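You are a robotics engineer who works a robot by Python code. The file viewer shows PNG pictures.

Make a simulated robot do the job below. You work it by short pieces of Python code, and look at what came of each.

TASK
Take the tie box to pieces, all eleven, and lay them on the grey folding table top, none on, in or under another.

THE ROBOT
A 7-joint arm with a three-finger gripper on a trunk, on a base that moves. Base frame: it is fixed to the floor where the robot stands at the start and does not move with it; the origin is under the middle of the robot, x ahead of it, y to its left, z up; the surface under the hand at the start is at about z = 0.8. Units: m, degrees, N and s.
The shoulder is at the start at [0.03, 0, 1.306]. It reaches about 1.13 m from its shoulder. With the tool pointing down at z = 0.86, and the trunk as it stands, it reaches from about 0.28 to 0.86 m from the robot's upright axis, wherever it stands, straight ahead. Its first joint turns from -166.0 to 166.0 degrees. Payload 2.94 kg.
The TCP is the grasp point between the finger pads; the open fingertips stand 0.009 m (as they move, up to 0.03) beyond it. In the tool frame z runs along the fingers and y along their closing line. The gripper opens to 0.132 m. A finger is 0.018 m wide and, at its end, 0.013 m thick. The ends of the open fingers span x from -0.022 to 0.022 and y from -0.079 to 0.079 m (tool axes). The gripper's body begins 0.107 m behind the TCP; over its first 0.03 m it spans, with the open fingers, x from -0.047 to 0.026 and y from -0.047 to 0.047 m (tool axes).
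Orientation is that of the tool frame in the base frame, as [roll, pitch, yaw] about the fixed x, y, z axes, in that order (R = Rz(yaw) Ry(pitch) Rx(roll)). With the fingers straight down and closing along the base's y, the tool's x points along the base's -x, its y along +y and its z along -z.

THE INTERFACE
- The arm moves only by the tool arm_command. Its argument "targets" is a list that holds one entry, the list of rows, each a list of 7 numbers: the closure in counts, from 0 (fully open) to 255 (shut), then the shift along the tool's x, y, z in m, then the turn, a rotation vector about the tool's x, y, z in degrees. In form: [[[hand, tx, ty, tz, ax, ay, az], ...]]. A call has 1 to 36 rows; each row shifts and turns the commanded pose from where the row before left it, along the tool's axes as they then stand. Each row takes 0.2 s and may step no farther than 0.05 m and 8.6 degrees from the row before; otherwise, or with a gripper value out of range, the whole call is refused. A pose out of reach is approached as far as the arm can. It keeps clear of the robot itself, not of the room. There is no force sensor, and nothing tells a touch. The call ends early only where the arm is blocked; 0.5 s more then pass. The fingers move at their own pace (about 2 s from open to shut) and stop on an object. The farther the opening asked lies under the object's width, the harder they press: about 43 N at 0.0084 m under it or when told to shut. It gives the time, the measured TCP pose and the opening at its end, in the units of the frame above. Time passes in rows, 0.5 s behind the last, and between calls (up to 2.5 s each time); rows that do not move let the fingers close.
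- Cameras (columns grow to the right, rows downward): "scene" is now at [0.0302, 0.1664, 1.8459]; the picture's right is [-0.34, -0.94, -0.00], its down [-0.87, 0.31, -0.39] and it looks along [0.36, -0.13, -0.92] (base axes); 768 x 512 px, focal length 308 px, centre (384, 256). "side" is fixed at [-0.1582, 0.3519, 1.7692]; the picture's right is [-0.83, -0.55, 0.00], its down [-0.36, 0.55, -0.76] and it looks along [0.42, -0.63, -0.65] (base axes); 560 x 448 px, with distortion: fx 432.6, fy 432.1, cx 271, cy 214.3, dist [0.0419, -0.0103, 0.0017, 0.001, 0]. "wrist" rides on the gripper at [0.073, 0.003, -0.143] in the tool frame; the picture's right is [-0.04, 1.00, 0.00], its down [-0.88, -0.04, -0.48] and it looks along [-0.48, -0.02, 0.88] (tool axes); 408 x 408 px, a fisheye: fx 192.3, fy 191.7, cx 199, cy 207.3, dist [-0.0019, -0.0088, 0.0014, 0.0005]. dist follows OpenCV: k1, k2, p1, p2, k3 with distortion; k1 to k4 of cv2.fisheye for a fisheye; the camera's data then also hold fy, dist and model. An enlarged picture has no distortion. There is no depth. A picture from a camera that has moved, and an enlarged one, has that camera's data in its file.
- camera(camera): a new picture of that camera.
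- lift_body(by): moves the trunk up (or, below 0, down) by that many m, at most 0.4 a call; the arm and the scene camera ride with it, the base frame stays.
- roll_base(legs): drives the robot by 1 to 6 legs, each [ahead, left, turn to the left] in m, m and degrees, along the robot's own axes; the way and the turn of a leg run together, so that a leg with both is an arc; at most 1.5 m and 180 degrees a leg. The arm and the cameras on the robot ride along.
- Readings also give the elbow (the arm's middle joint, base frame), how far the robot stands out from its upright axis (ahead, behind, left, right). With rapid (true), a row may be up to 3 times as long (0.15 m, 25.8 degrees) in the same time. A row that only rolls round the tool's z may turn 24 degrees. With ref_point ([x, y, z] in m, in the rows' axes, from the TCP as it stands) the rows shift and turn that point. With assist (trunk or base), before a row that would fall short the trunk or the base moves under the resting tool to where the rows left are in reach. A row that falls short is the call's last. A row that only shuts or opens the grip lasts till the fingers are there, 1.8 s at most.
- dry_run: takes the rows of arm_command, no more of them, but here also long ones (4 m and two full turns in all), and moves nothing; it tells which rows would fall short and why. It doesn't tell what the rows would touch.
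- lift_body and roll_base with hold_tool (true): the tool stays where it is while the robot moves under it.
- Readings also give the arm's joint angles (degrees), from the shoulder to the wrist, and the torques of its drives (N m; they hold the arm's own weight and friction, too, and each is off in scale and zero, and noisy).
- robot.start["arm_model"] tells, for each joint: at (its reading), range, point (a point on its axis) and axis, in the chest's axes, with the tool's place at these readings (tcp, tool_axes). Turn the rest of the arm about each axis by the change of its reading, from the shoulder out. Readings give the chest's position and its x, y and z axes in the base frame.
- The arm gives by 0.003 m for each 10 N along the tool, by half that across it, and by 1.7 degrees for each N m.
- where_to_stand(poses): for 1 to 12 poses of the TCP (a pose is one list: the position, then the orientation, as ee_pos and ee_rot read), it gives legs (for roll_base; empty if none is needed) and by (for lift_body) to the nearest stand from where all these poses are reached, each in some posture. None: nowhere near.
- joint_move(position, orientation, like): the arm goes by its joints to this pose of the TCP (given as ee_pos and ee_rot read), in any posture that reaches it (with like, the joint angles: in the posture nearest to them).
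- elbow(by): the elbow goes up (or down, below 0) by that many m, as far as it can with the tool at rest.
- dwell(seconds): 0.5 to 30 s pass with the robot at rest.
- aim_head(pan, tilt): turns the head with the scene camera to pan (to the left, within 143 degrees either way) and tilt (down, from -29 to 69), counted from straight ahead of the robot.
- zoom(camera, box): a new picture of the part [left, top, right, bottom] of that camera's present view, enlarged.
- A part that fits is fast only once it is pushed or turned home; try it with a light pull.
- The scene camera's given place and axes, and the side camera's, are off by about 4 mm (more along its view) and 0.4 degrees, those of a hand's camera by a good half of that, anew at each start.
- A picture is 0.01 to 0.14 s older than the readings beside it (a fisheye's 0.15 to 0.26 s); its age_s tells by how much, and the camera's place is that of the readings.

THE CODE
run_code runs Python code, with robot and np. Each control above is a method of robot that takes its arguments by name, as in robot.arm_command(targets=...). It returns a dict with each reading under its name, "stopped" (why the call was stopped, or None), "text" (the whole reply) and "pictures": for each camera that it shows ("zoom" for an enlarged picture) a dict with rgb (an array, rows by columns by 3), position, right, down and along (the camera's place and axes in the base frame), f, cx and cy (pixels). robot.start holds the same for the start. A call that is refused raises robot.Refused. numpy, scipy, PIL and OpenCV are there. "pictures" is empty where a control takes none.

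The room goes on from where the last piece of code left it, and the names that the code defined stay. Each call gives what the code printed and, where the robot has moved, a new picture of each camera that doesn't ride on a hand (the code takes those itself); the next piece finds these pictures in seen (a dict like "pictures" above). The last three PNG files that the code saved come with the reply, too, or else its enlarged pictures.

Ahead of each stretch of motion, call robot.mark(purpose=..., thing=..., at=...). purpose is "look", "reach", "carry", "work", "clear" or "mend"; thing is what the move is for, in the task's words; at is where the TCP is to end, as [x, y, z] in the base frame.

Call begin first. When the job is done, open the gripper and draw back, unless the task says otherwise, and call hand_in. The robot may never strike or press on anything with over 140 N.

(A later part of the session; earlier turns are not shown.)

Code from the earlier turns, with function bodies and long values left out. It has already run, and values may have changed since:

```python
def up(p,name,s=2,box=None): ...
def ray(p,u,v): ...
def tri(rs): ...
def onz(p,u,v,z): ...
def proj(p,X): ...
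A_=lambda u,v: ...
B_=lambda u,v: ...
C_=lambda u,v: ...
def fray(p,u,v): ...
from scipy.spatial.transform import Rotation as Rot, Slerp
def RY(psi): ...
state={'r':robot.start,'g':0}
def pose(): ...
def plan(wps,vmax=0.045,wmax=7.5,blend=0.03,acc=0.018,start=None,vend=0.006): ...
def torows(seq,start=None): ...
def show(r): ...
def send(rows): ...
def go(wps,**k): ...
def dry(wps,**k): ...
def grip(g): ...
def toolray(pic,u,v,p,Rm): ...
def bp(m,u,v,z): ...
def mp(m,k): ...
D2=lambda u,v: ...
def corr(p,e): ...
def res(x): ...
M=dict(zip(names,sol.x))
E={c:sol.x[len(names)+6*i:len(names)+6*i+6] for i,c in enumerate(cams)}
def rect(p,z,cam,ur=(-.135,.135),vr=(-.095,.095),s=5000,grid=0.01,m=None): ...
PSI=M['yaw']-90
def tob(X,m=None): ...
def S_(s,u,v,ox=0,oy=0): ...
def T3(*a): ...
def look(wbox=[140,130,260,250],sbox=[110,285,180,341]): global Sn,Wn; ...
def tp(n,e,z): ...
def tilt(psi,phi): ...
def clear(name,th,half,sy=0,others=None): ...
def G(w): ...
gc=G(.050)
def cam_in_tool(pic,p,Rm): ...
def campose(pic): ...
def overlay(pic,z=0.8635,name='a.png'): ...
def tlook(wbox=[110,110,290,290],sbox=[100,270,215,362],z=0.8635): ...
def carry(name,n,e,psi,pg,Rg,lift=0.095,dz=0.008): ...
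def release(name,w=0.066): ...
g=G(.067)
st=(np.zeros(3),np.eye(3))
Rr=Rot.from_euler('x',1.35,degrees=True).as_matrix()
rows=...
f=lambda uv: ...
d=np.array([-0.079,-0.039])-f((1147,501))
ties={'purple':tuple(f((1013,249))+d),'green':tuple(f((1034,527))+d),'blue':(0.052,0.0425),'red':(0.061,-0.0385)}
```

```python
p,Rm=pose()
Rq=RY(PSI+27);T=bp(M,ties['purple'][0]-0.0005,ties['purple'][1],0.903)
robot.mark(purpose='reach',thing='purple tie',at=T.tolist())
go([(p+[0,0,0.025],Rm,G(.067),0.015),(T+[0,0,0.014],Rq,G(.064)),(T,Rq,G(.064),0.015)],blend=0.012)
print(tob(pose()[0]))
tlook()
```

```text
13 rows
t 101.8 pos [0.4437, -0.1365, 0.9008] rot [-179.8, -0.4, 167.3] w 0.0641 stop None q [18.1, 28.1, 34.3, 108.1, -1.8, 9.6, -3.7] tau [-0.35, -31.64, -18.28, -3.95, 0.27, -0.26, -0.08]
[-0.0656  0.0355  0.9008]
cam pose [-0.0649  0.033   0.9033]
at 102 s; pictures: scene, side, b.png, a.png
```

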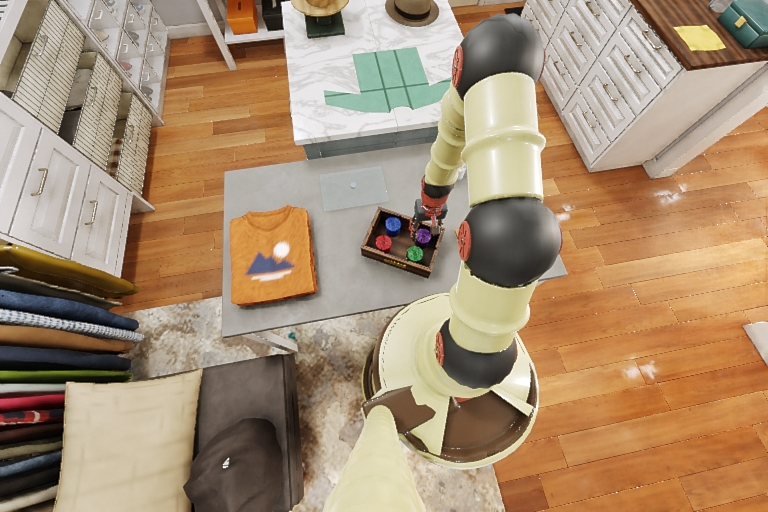

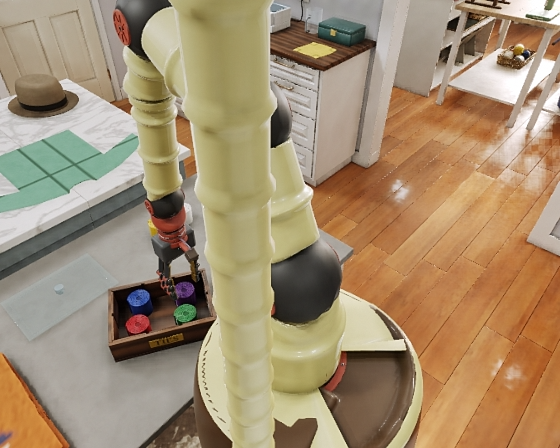

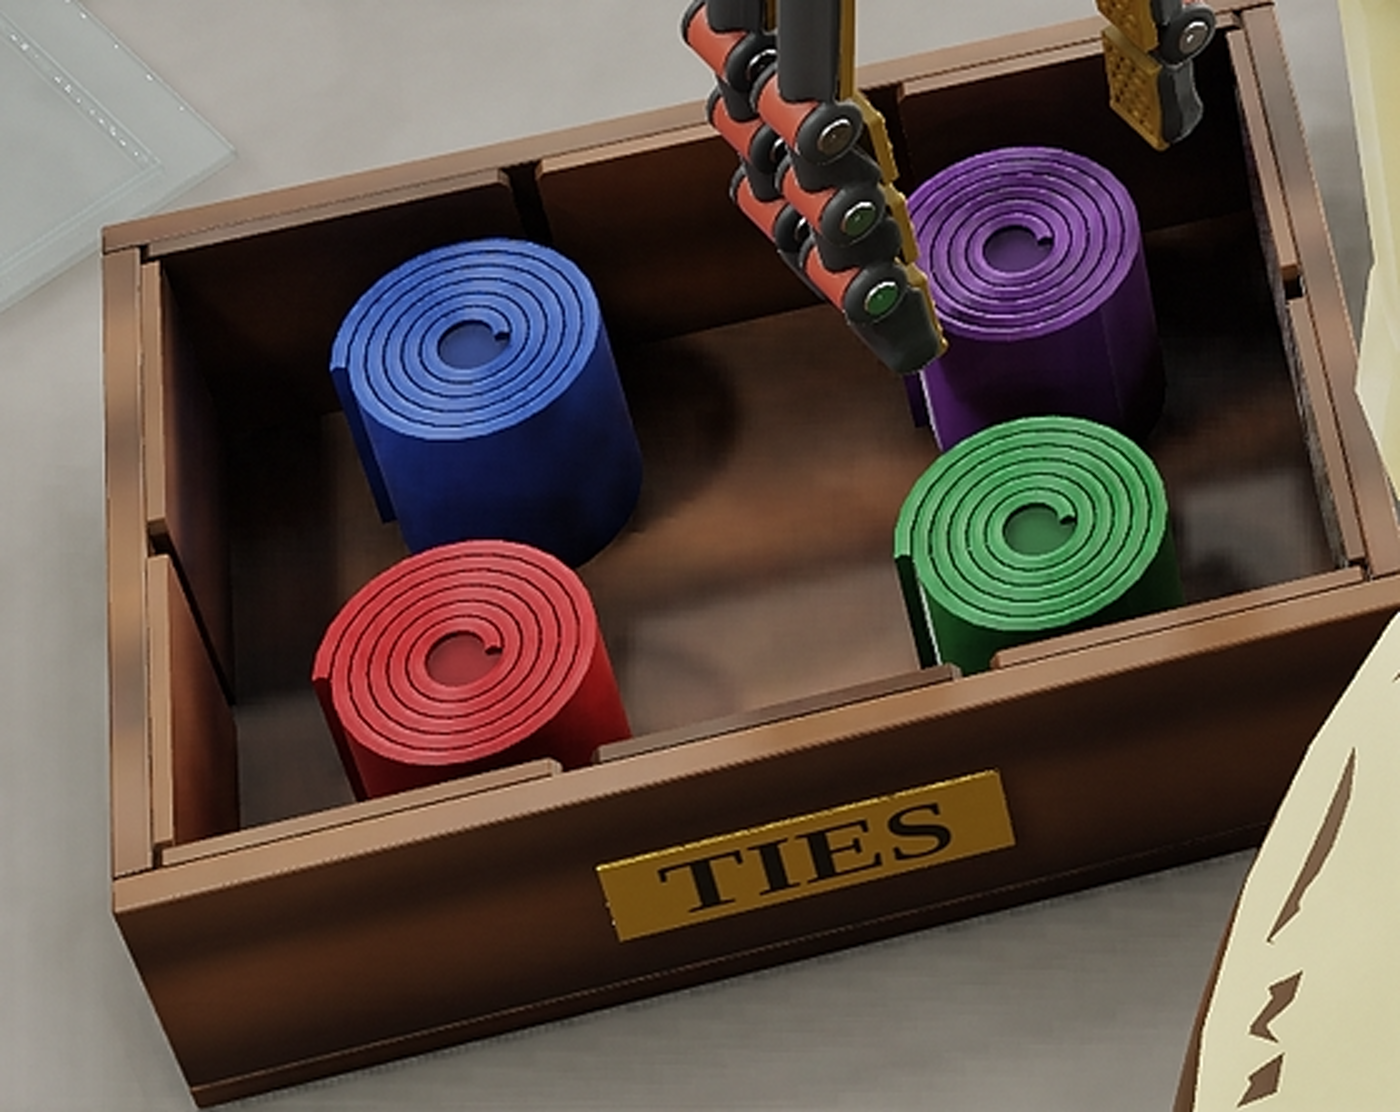

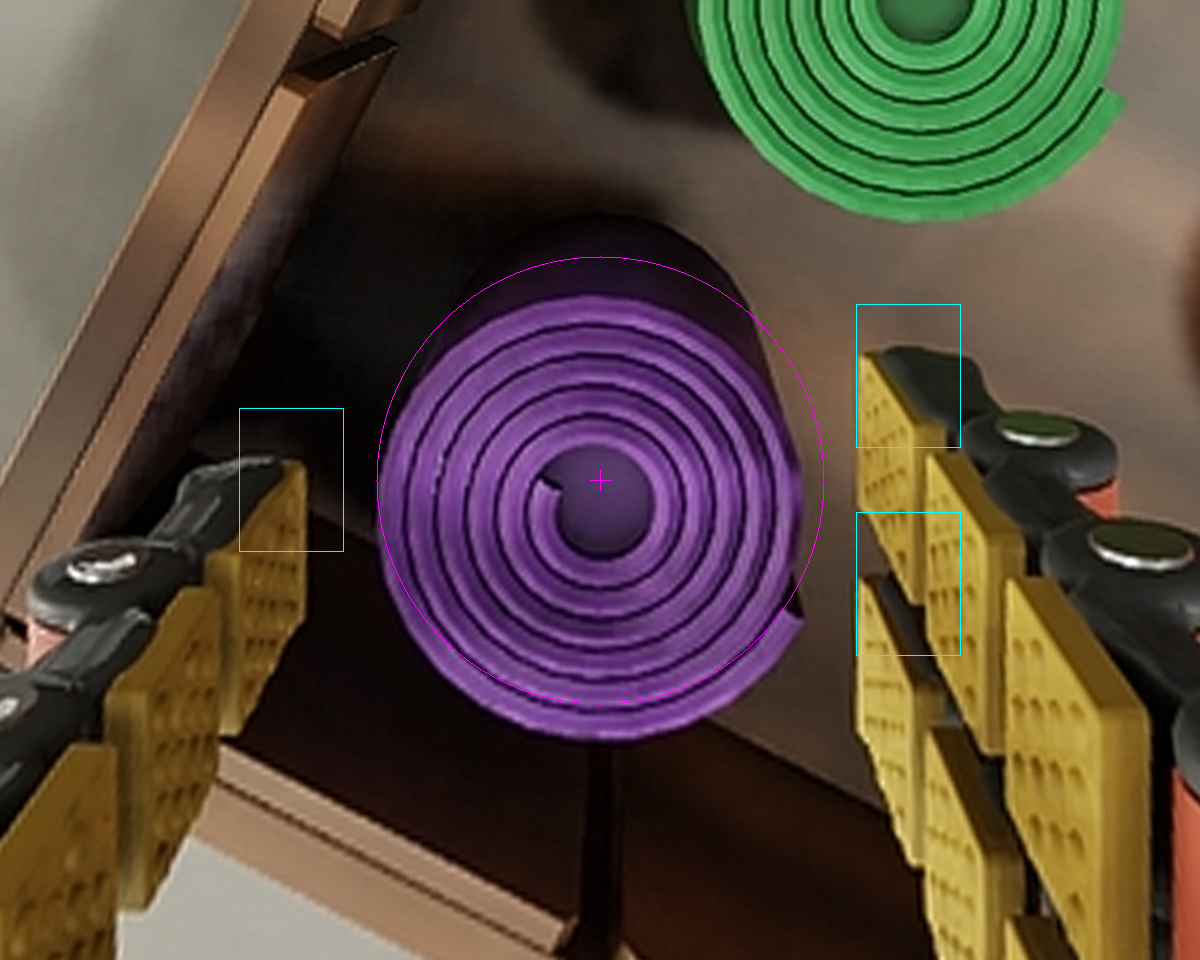

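```python
def down_grip(name,dx,dy,dz,g):
    p,Rm=pose()
    robot.mark(purpose='reach',thing=name,at=(p+Rm@np.array([dx,dy,dz])).tolist())
    send([[g,dx*0.8,dy*0.8,0.007,0,0,0],[g,dx*0.2,dy*0.2,0.009,0,0,0],[g,0,0,dz-0.021,0,0,0],[g,0,0,0.005,0,0,0],[g,0,0,0,0,0,0],[gc,0,0,0,0,0,0]])
    pg,Rg=pose();print(tob(pg))
    tlook()
    return pg,Rg
ties['blue']=tuple(f((468,346))+d);ties['red']=tuple(f((460,659))+d);print(ties)
pg,Rg=down_grip('purple tie',-0.003,0.0017,0.031,G(.064))
```

```text
{'purple': (np.float64(-0.06148271185249647), np.float64(0.036312825016878665)), 'green': (np.float64(-0.0553835005109987), np.float64(-0.03880809705177797)), 'blue': (np.float64(0.05467166980560776), np.float64(0.043378298930608905)), 'red': (np.float64(0.061380023591818184), np.float64(-0.0378417932080921))}
t 104.4 pos [0.4471, -0.1354, 0.8707] rot [-179.7, 0.0, 167.3] w 0.0551 stop None q [17.9, 31.7, 35.7, 105.3, -2.3, 7.0, -2.9] tau [-0.3, -30.87, -18.37, -3.74, 0.21, -0.13, -0.04]
[-0.0626  0.0374  0.8707]
cam pose [-0.063   0.0354  0.8724]
at 104 s; pictures: scene, side, b.png, a.png
```

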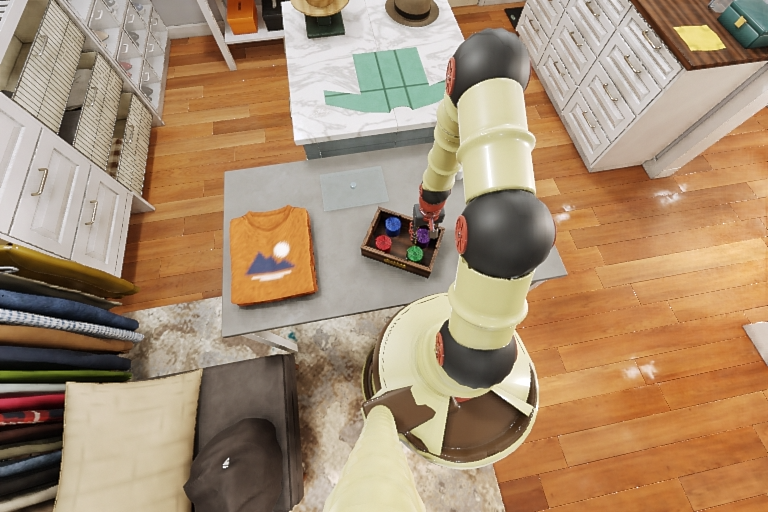

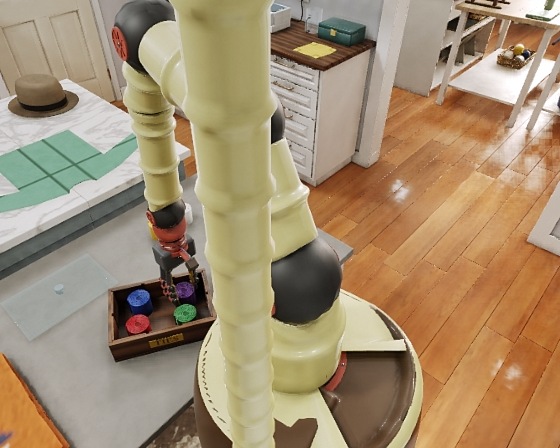

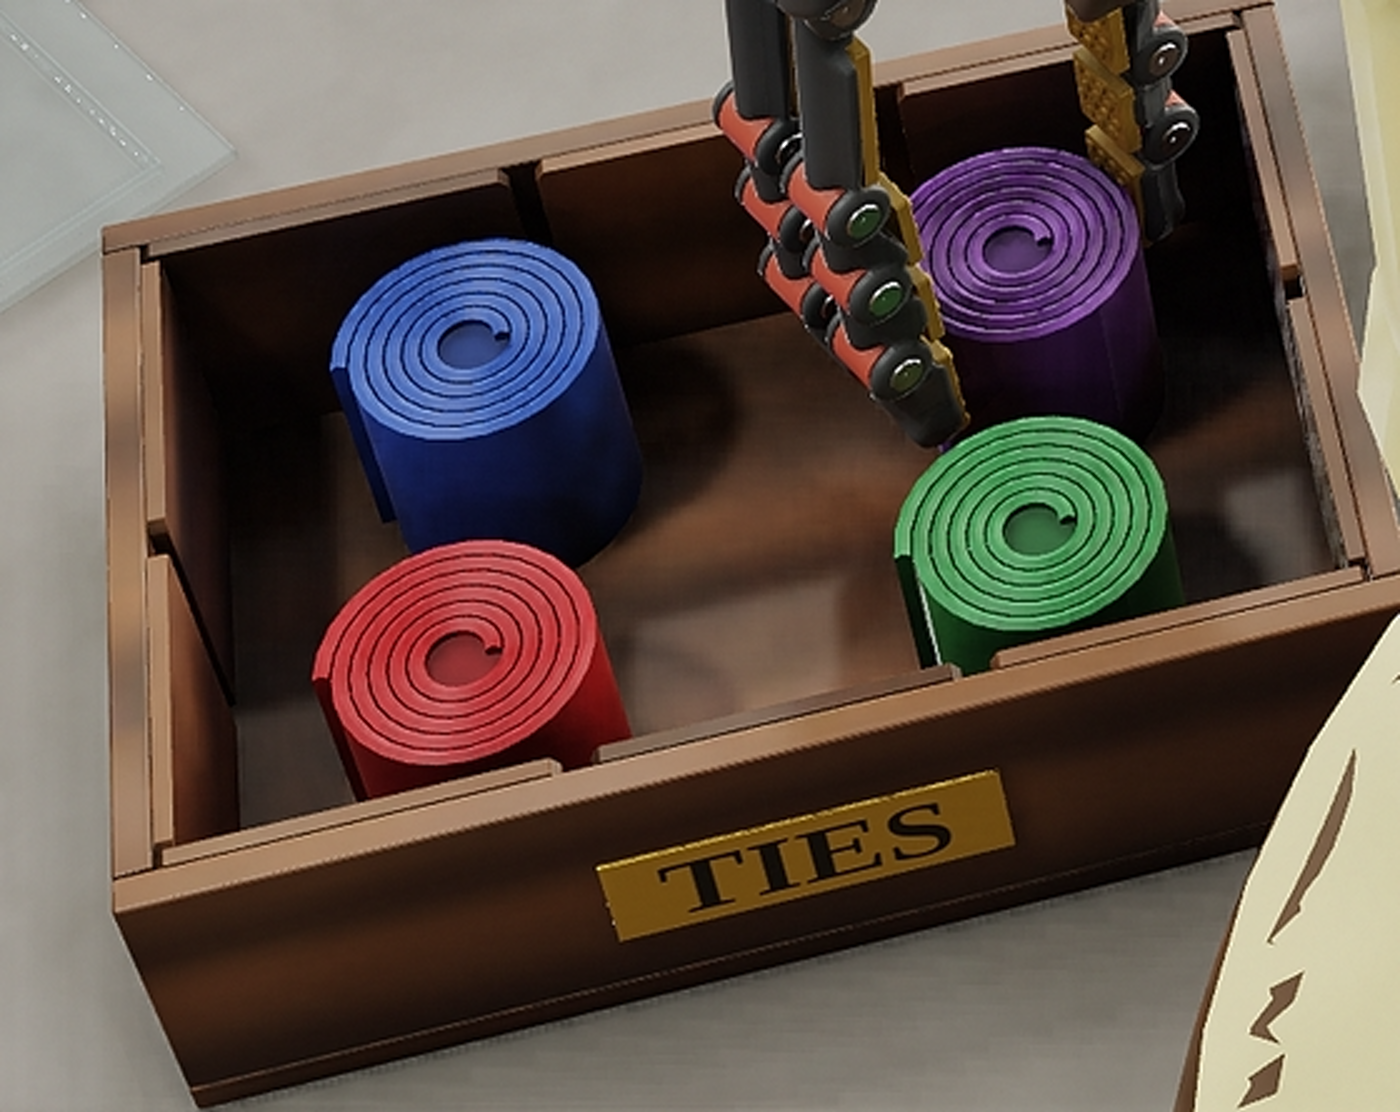

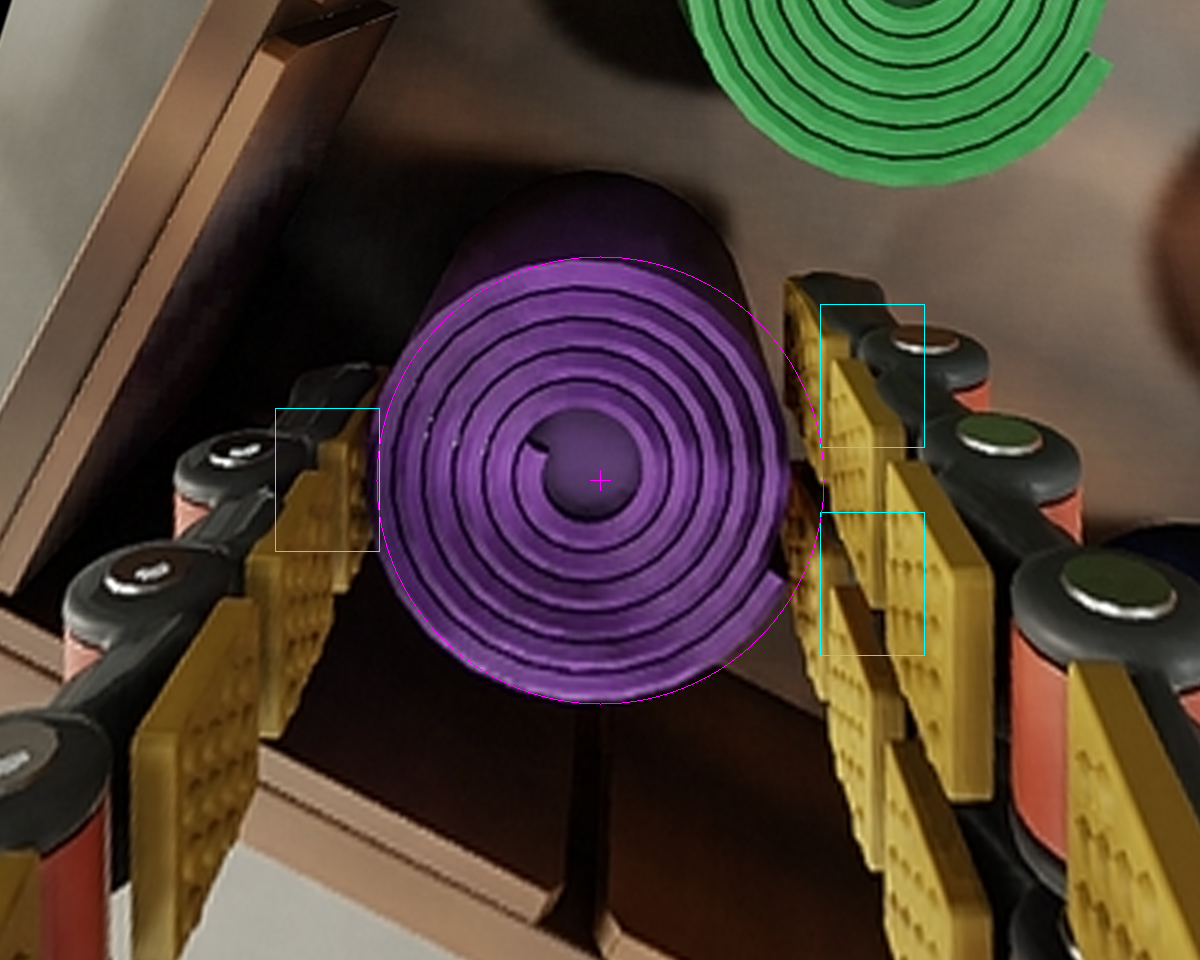

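```python
P=carry('purple tie',0.74,-0.08,-25,pg,Rg,dz=0.007)
```

```text
15 rows
t 108.3 pos [0.7183, -0.1938, 0.8631] rot [-179.9, 0.1, 155.4] w 0.0551 stop None q [15.8, 58.7, 18.2, 64.7, -0.2, 37.9, 8.9] tau [-0.66, -46.84, -26.18, -10.05, 0.21, -0.12, -0.09]
[ 0.7179 -0.1967  0.8637] [ 0.7183 -0.1916  0.8643]
at 108 s; pictures: scene, side, a.png
```

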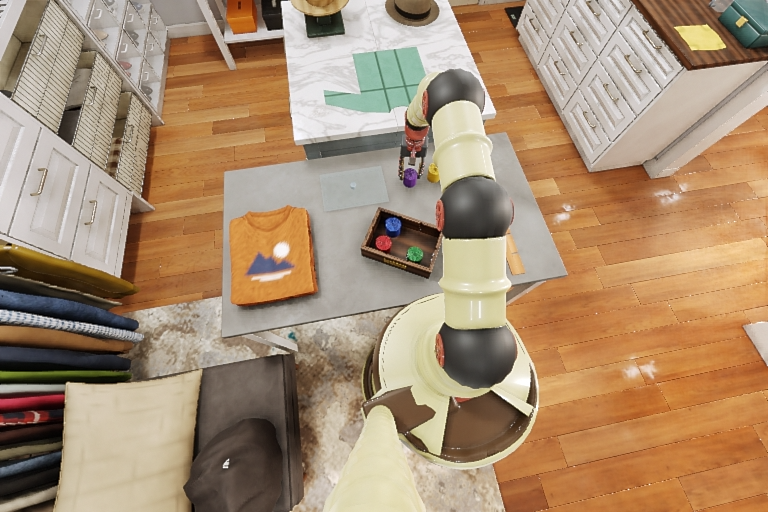

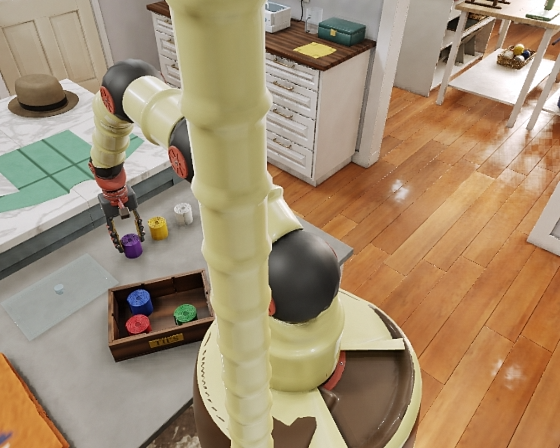

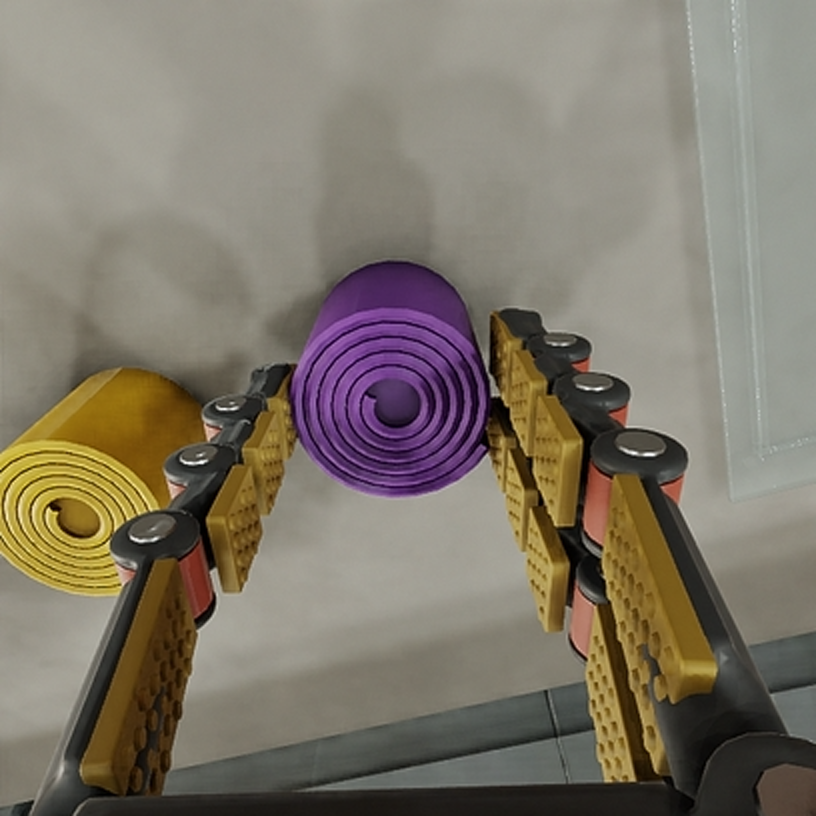

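```python
def goto_tie(prev,nm,th,w=0.064):
    w0=release(prev,0.066)
    Rq=RY(PSI-th);T=bp(M,ties[nm][0]-0.0005,ties[nm][1],0.903)
    robot.mark(purpose='reach',thing=nm+' tie',at=T.tolist())
    go(w0+[(T+[0,0,0.03],Rq,G(.066)),(T,Rq,G(.066),0.02)],blend=0.025)
    print(tob(pose()[0]))
    tlook()
del ties['purple']
for nm in ties:
    print(nm,[(th,np.round(clear(nm,th,0.033)[:3],4).tolist()) for th in(-15,-8,0,8,15)])
goto_tie('purple tie','green',3)
```

```text
green [(-15, [0.0037, 0.0008, 0.0367]), (-8, [0.009, 0.0062, 0.039]), (0, [0.0126, 0.0071, 0.0403]), (8, [0.0118, 0.0062, 0.0393]), (15, [0.0119, 0.0062, 0.0369])]
blue [(-15, [0.0093, 0.0036, 0.027]), (-8, [0.0107, 0.0051, 0.0314]), (0, [0.0119, 0.0078, 0.0368]), (8, [0.0054, 0.0031, 0.0423]), (15, [0.0001, -0.0028, 0.0455])]
red [(-15, [0.0026, -0.0031, 0.0398]), (-8, [0.004, -0.0016, 0.0395]), (0, [0.0066, 0.0011, 0.0403]), (8, [0.004, -0.0016, 0.0378]), (15, [0.0026, -0.0031, 0.033])]
t 109.4 pos [0.7185, -0.194, 0.862] rot [-179.9, 0.1, 155.4] w 0.0659 stop None q [15.9, 58.9, 18.2, 64.5, -0.1, 38.0, 8.8] tau [-0.52, -47.52, -26.3, -10.53, 0.26, -0.1, -0.06]
13 rows
t 113.0 pos [0.3927, -0.0818, 0.904] rot [-179.8, -0.2, 137.2] w 0.0659 stop None q [12.8, 21.0, 41.5, 113.6, -1.5, 3.9, 31.6] tau [-0.28, -26.22, -17.82, -2.68, 0.25, -0.2, -0.13]
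[-0.0563 -0.0387  0.904 ]
cam pose [-0.0556 -0.0402  0.9048]
at 113 s; pictures: scene, side, b.png, a.png
```

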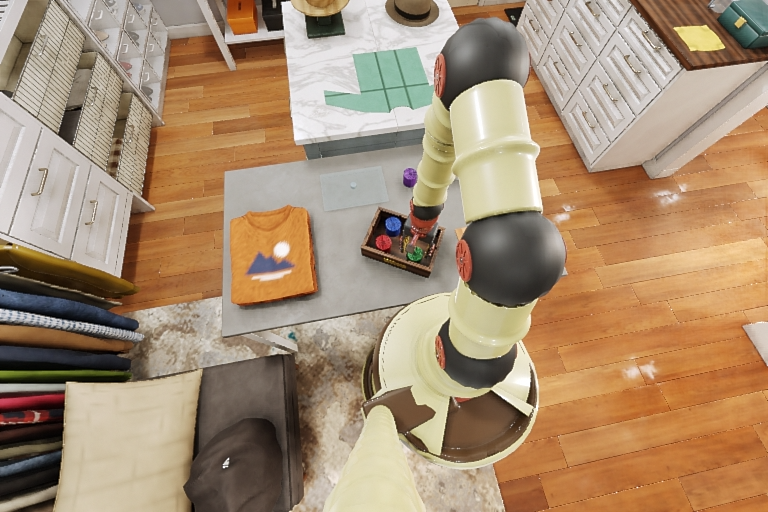

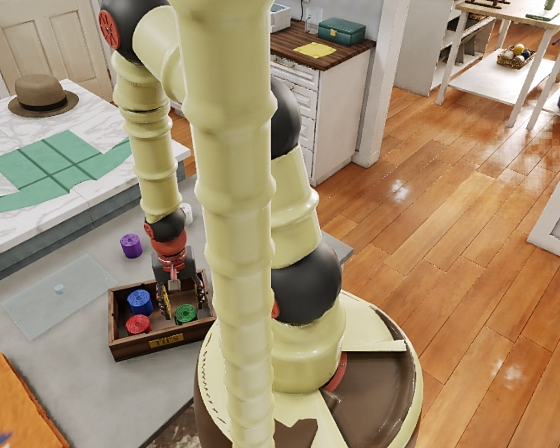

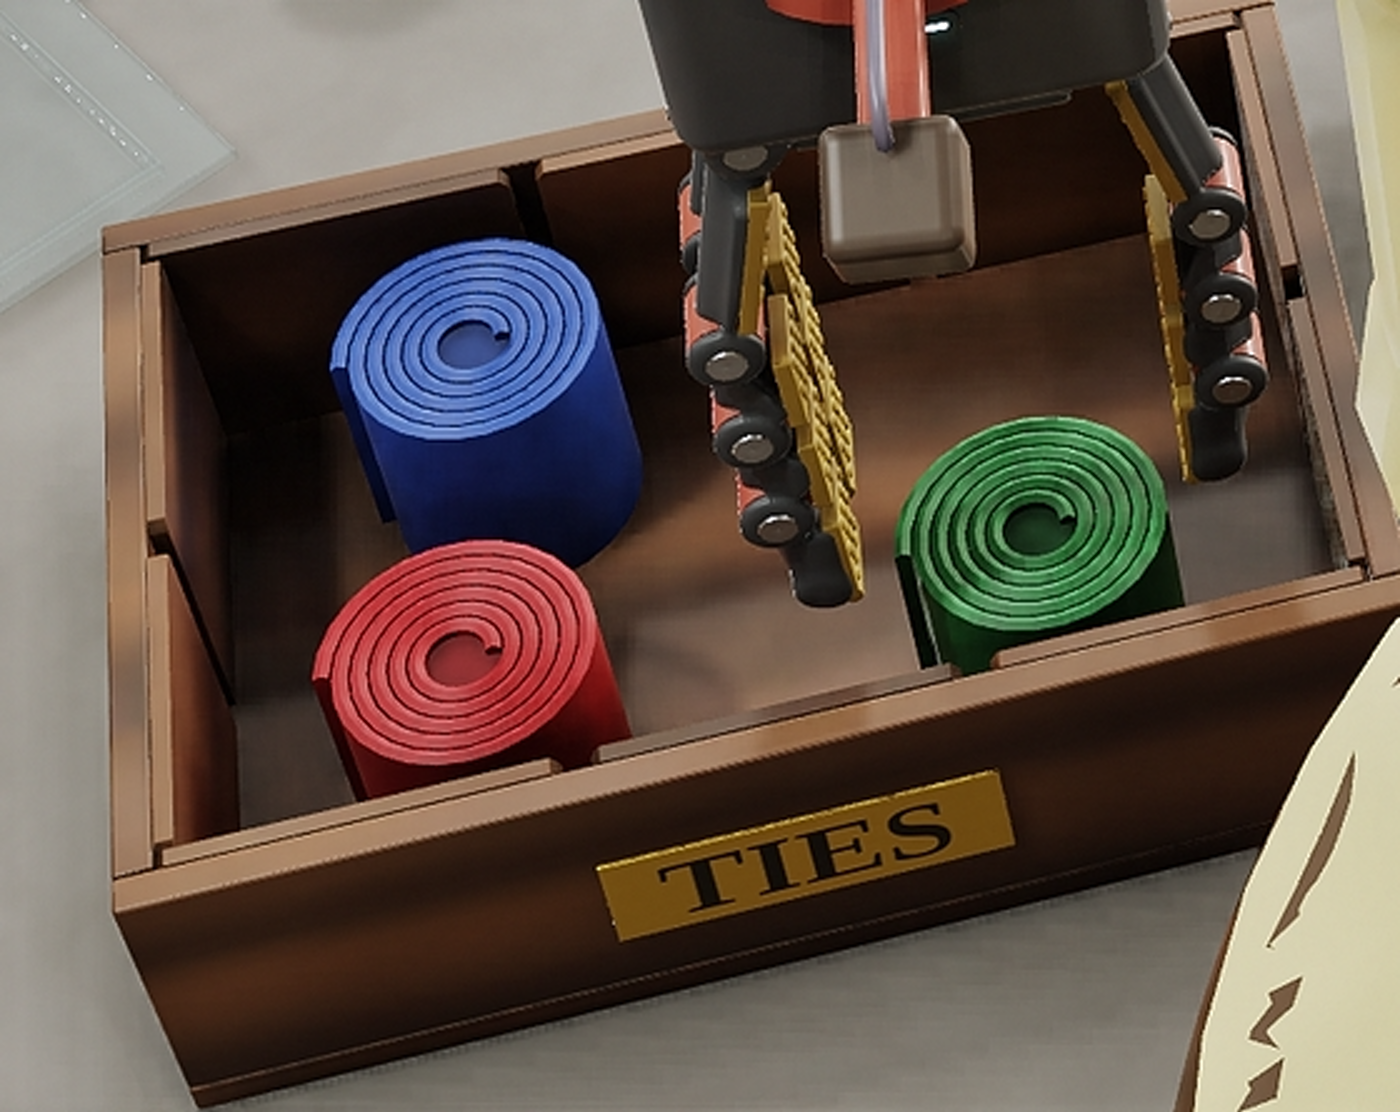

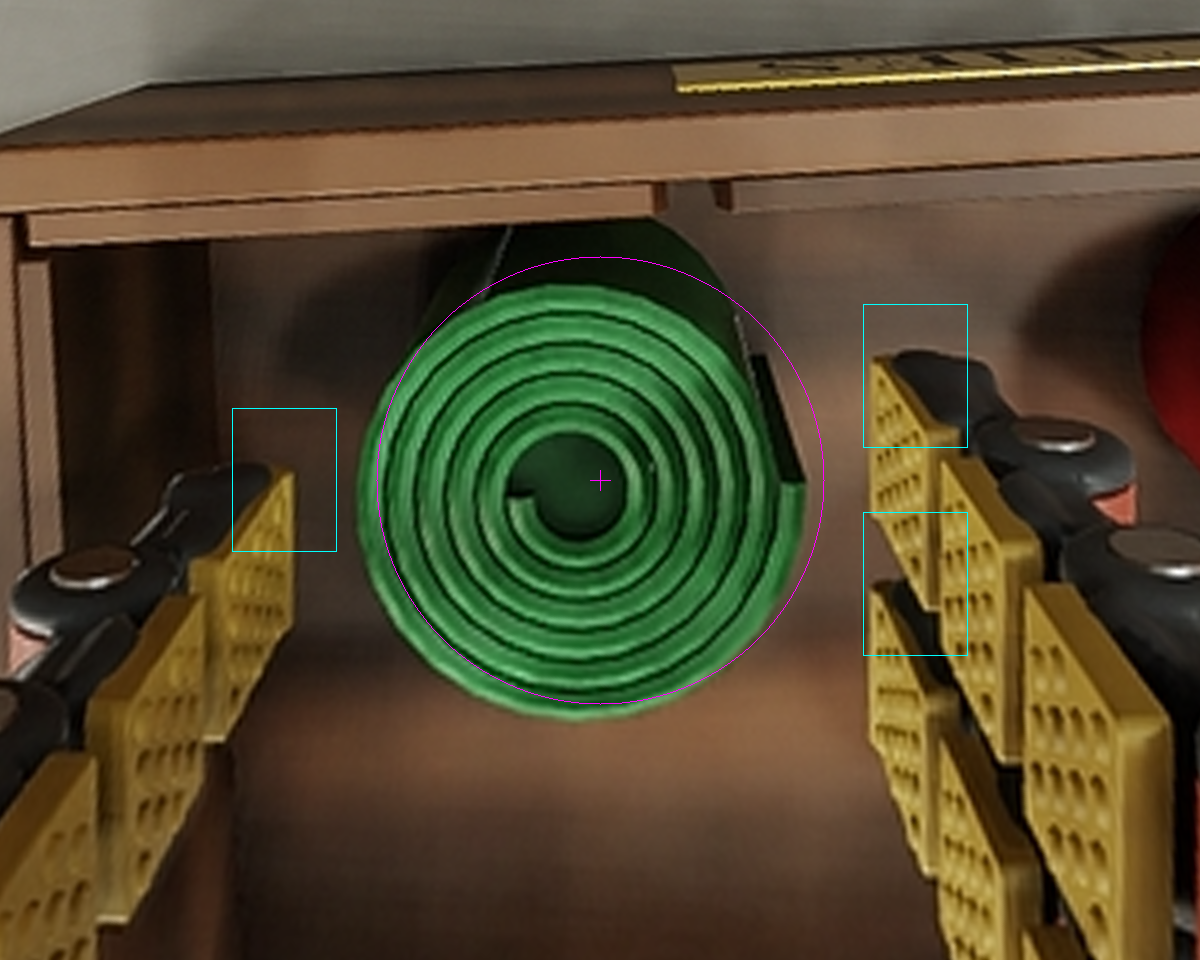

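```python
pg,Rg=down_grip('green tie',-0.001,-0.0004,0.033,G(.066))
if 0.053<state['r']['grip_width']<0.058 and pg[2]<0.875:
    P=carry('green tie',0.64,-0.28,-41,pg,Rg,dz=0.0065)
```

```text
t 115.5 pos [0.3926, -0.0827, 0.8717] rot [-179.8, -0.3, 137.2] w 0.0557 stop None q [12.9, 26.8, 40.7, 112.0, -3.8, 0.5, 33.8] tau [-0.48, -27.82, -16.77, -1.72, 0.29, -0.28, -0.18]
[-0.0571 -0.0382  0.8717]
cam pose [-0.0558 -0.0387  0.8736]
17 rows
t 119.9 pos [0.5865, -0.3779, 0.8681] rot [180.0, 0.3, 138.8] w 0.0557 stop None q [34.3, 52.6, 21.9, 72.4, 0.1, 32.5, 6.8] tau [-0.24, -46.52, -24.46, -8.81, 0.29, -0.32, -0.06]
[ 0.5873 -0.3782  0.8652] [ 0.5852 -0.3764  0.8699]
at 120 s; pictures: scene, side, b.png, a.png
```

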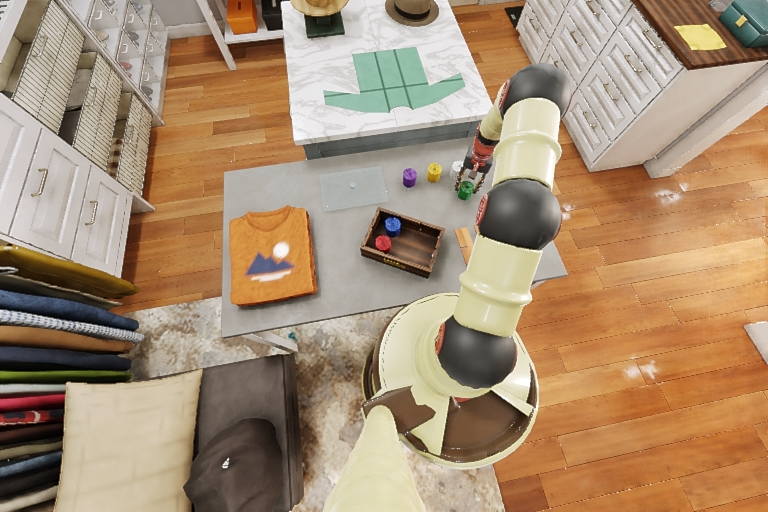

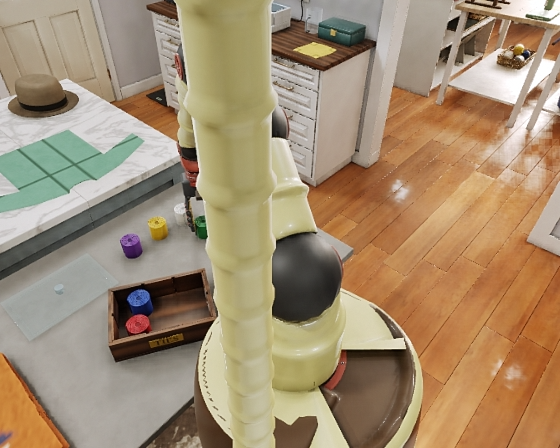

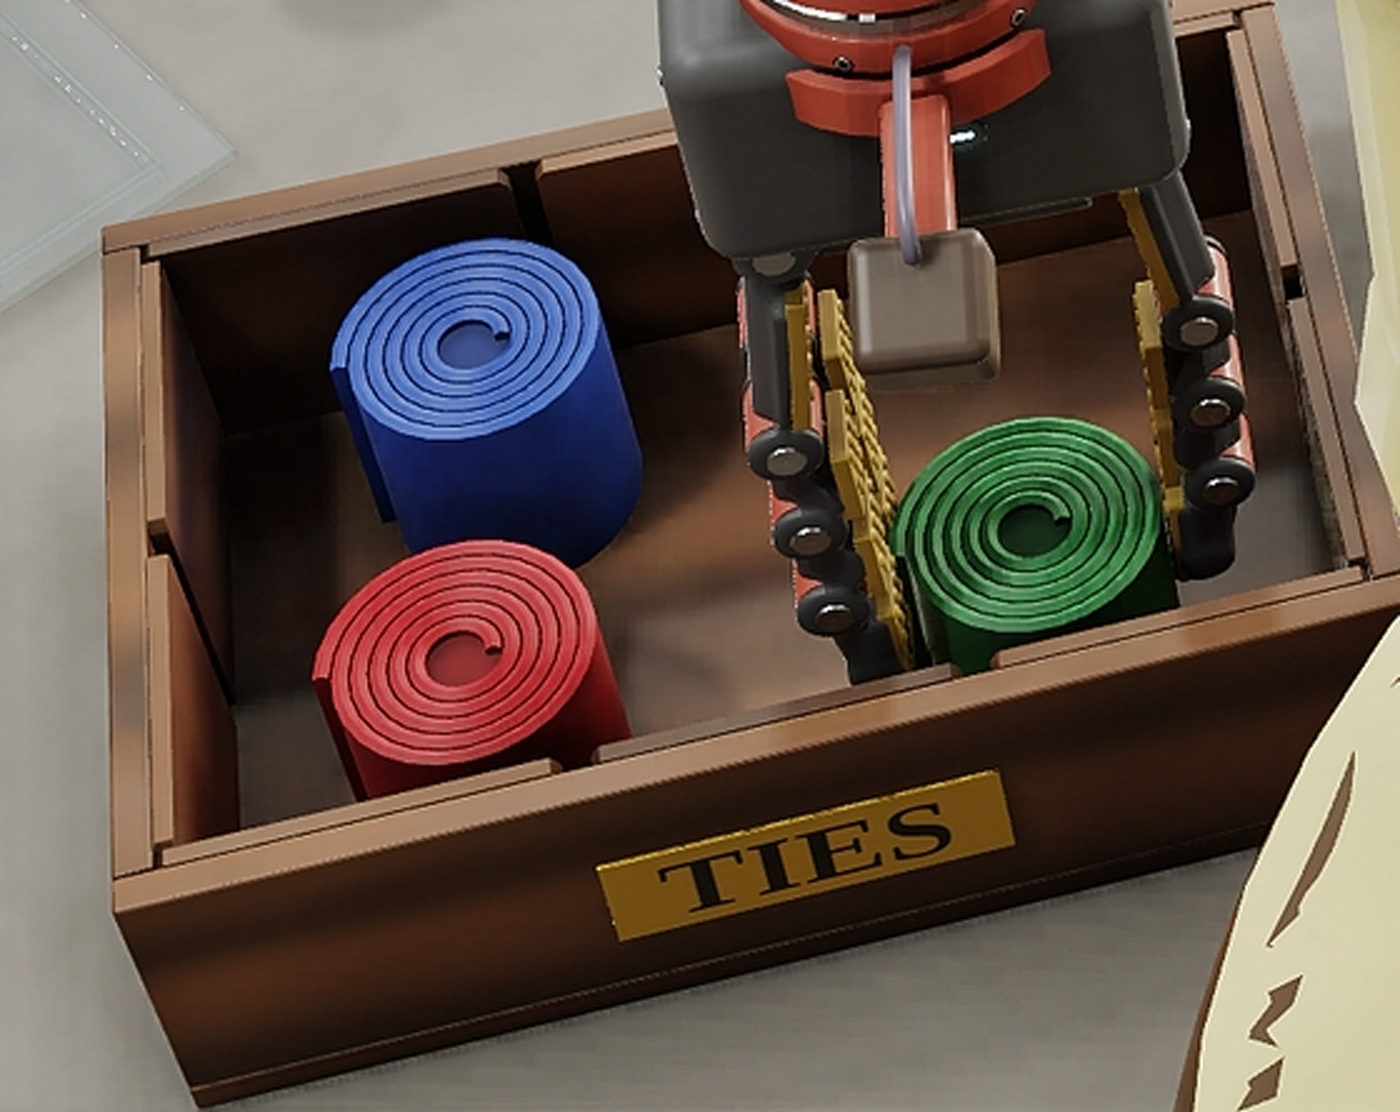

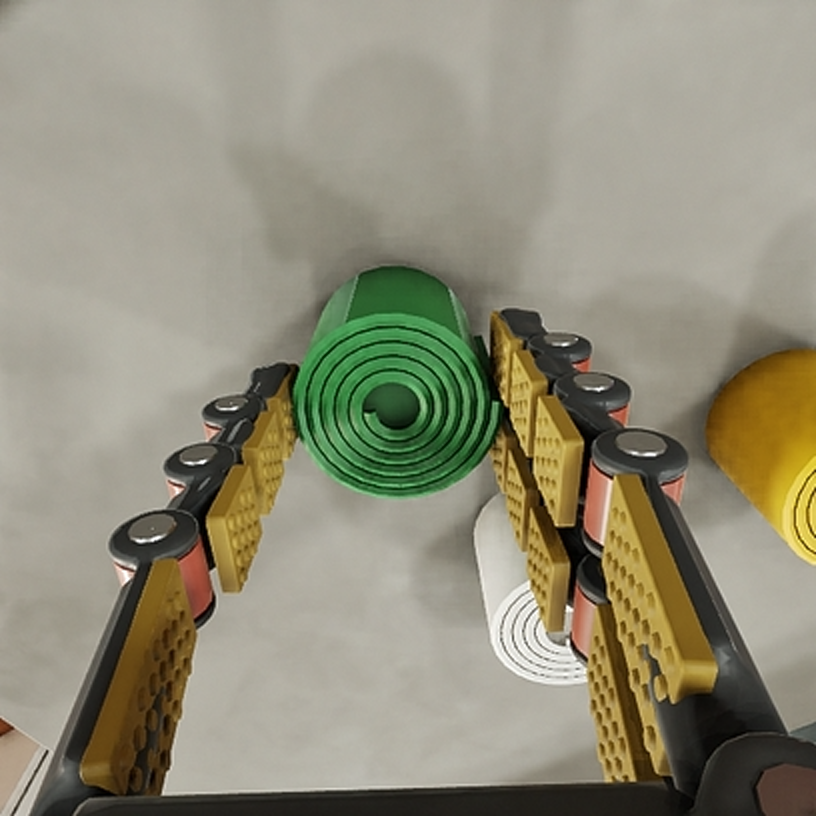

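```python
send([[gc,0,0,0.0037,0,0,0]])
del ties['green']
goto_tie('green tie','blue',-3)
```

```text
t 120.5 pos [0.5863, -0.3798, 0.8649] rot [180.0, 0.3, 138.8] w 0.0557 stop None q [34.4, 53.0, 21.9, 72.1, 0.1, 32.5, 6.8] tau [-0.28, -46.03, -24.85, -8.81, 0.14, -0.23, -0.1]
t 121.4 pos [0.5861, -0.3799, 0.8651] rot [180.0, 0.2, 138.8] w 0.0652 stop None q [34.4, 53.0, 21.8, 72.1, 0.1, 32.6, 6.7] tau [-0.18, -45.11, -24.31, -9.08, 0.2, -0.08, -0.13]
13 rows
t 125.2 pos [0.5273, -0.0458, 0.9004] rot [180.0, 0.0, 142.9] w 0.0652 stop None q [5.4, 31.1, 34.2, 98.2, 0.2, 16.3, 31.5] tau [0.13, -33.5, -20.85, -6.19, 0.26, -0.15, -0.12]
[0.0576 0.0416 0.9004]
cam pose [0.0589 0.0413 0.9016]
at 125 s; pictures: scene, side, b.png, a.png
```

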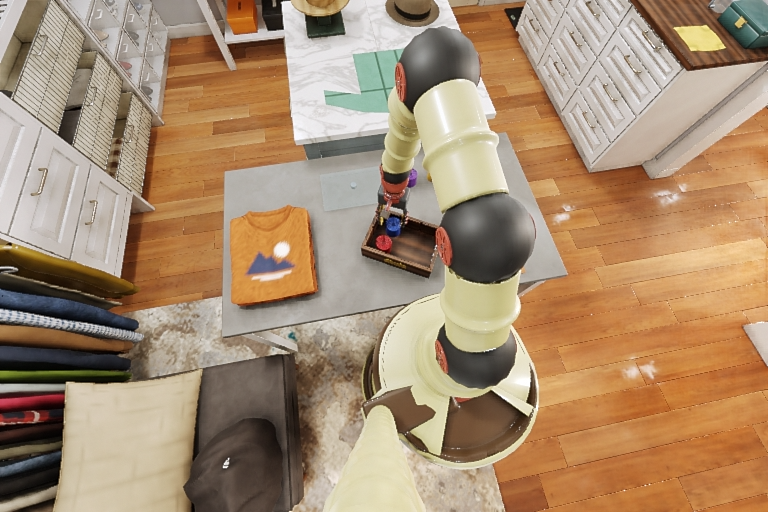

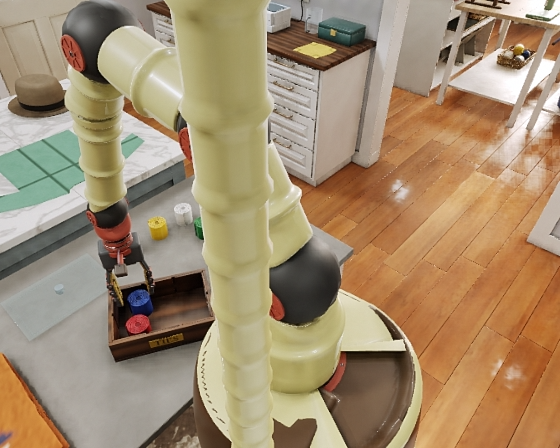

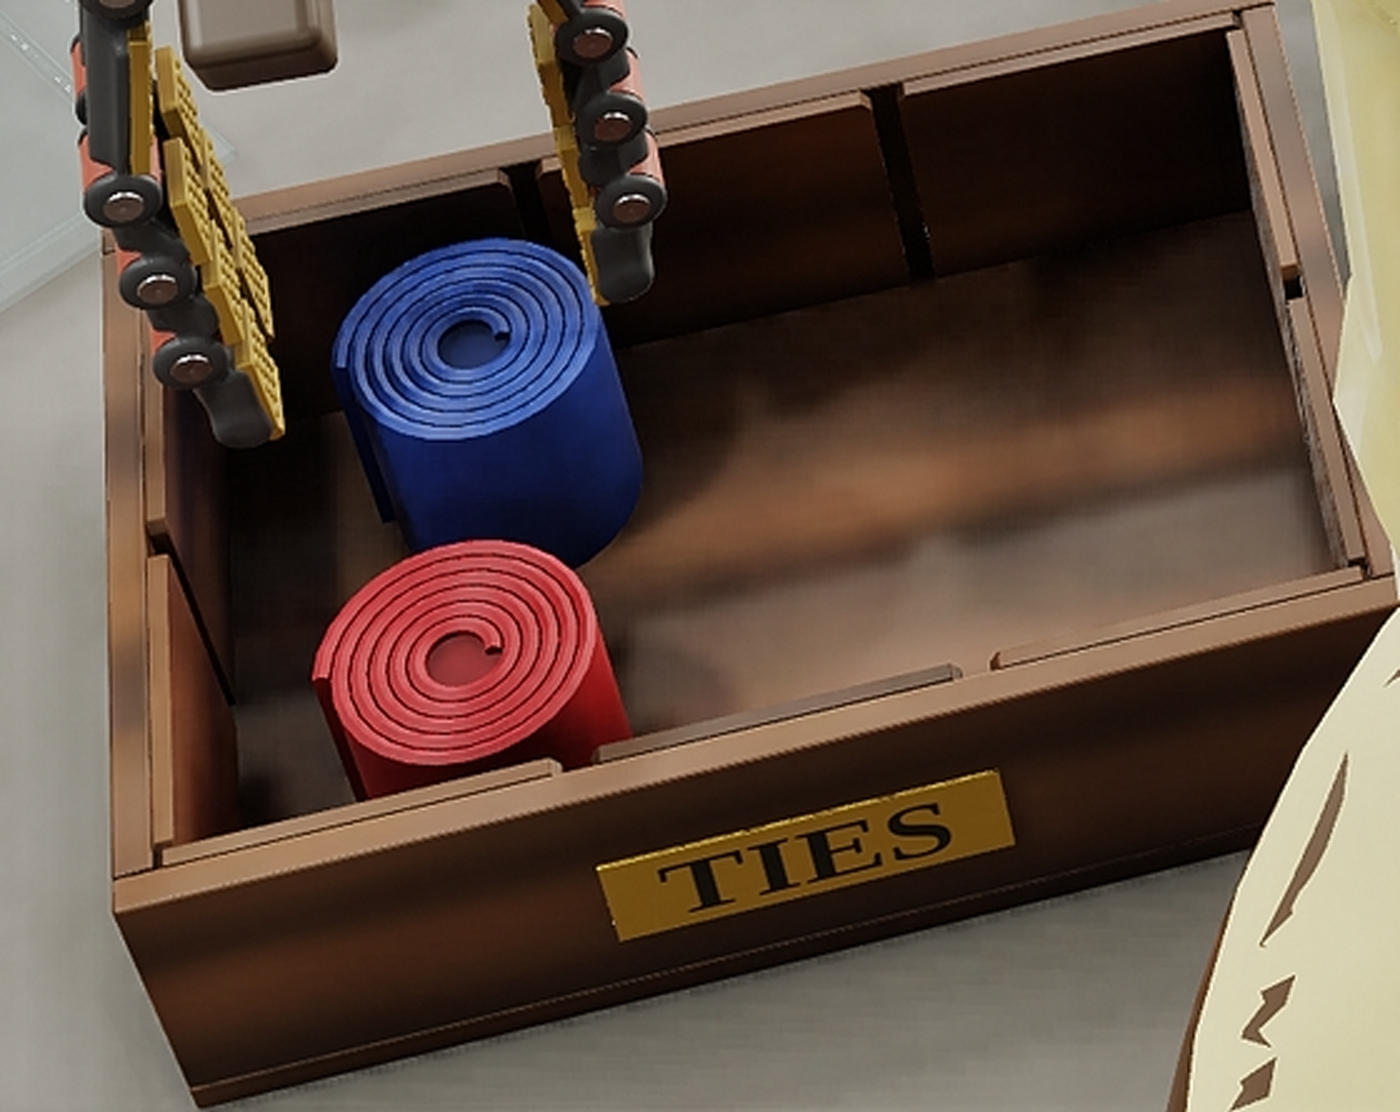

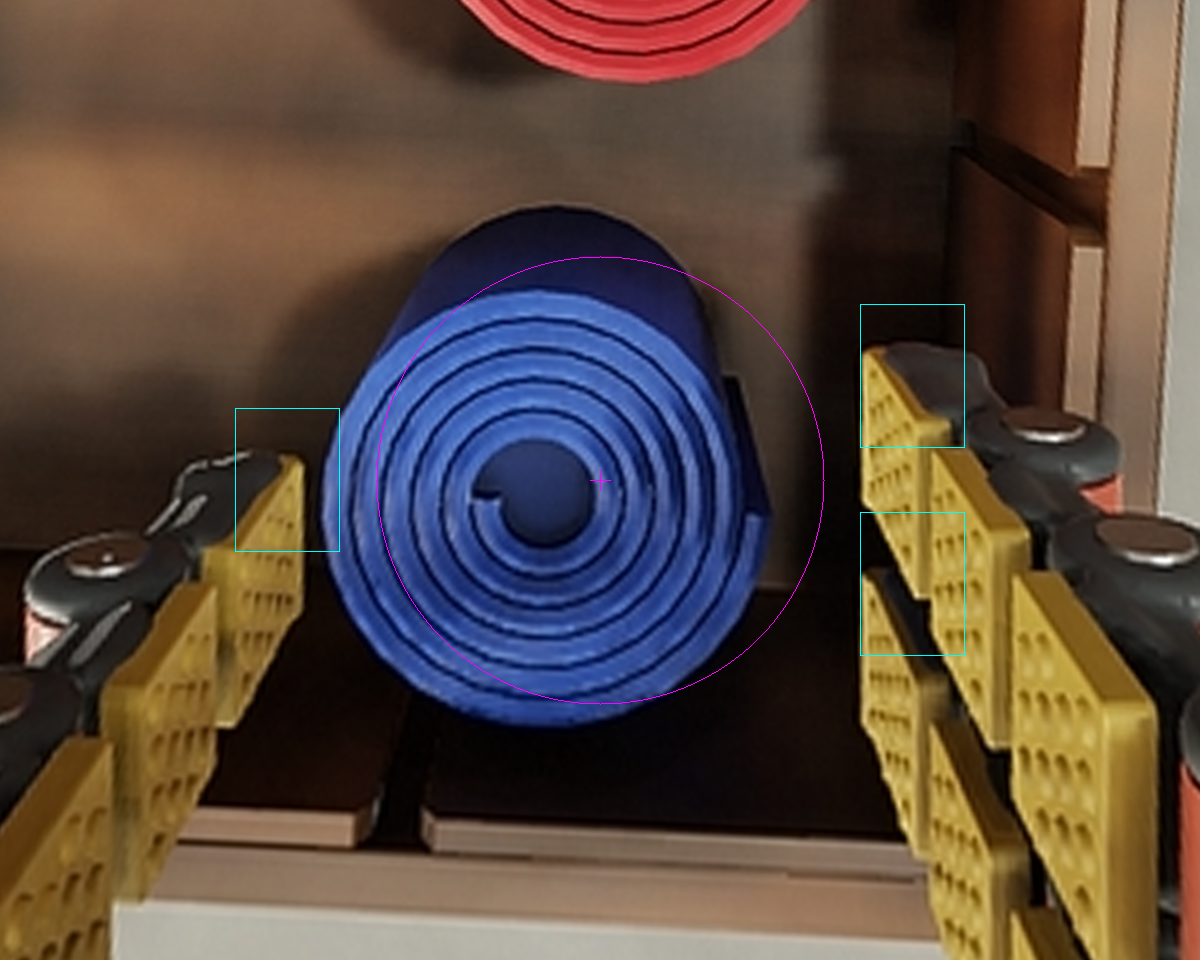

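```python
pg,Rg=down_grip('blue tie',-0.0015,-0.0052,0.030,G(.066))
if 0.053<state['r']['grip_width']<0.058 and pg[2]<0.875:
    P=carry('blue tie',0.64,-0.18,-38,pg,Rg,dz=0.0075)
```

```text
t 128.0 pos [0.525, -0.0524, 0.8717] rot [-179.9, 0.0, 142.9] w 0.0551 stop None q [6.2, 34.2, 35.2, 96.3, 0.1, 14.1, 30.9] tau [0.23, -35.1, -19.65, -5.12, 0.17, -0.36, -0.12]
[0.051  0.0441 0.8717]
cam pose [0.0534 0.0427 0.8732]
14 rows
t 131.1 pos [0.6032, -0.282, 0.8638] rot [-180.0, -0.1, 142.4] w 0.0551 stop None q [26.2, 48.3, 26.7, 75.5, 0.0, 29.3, 11.4] tau [-0.72, -41.85, -23.5, -7.8, 0.2, -0.35, -0.16]
[ 0.6032 -0.2795  0.8642] [ 0.6032 -0.2795  0.8645]
at 131 s; pictures: scene, side, b.png, a.png
```

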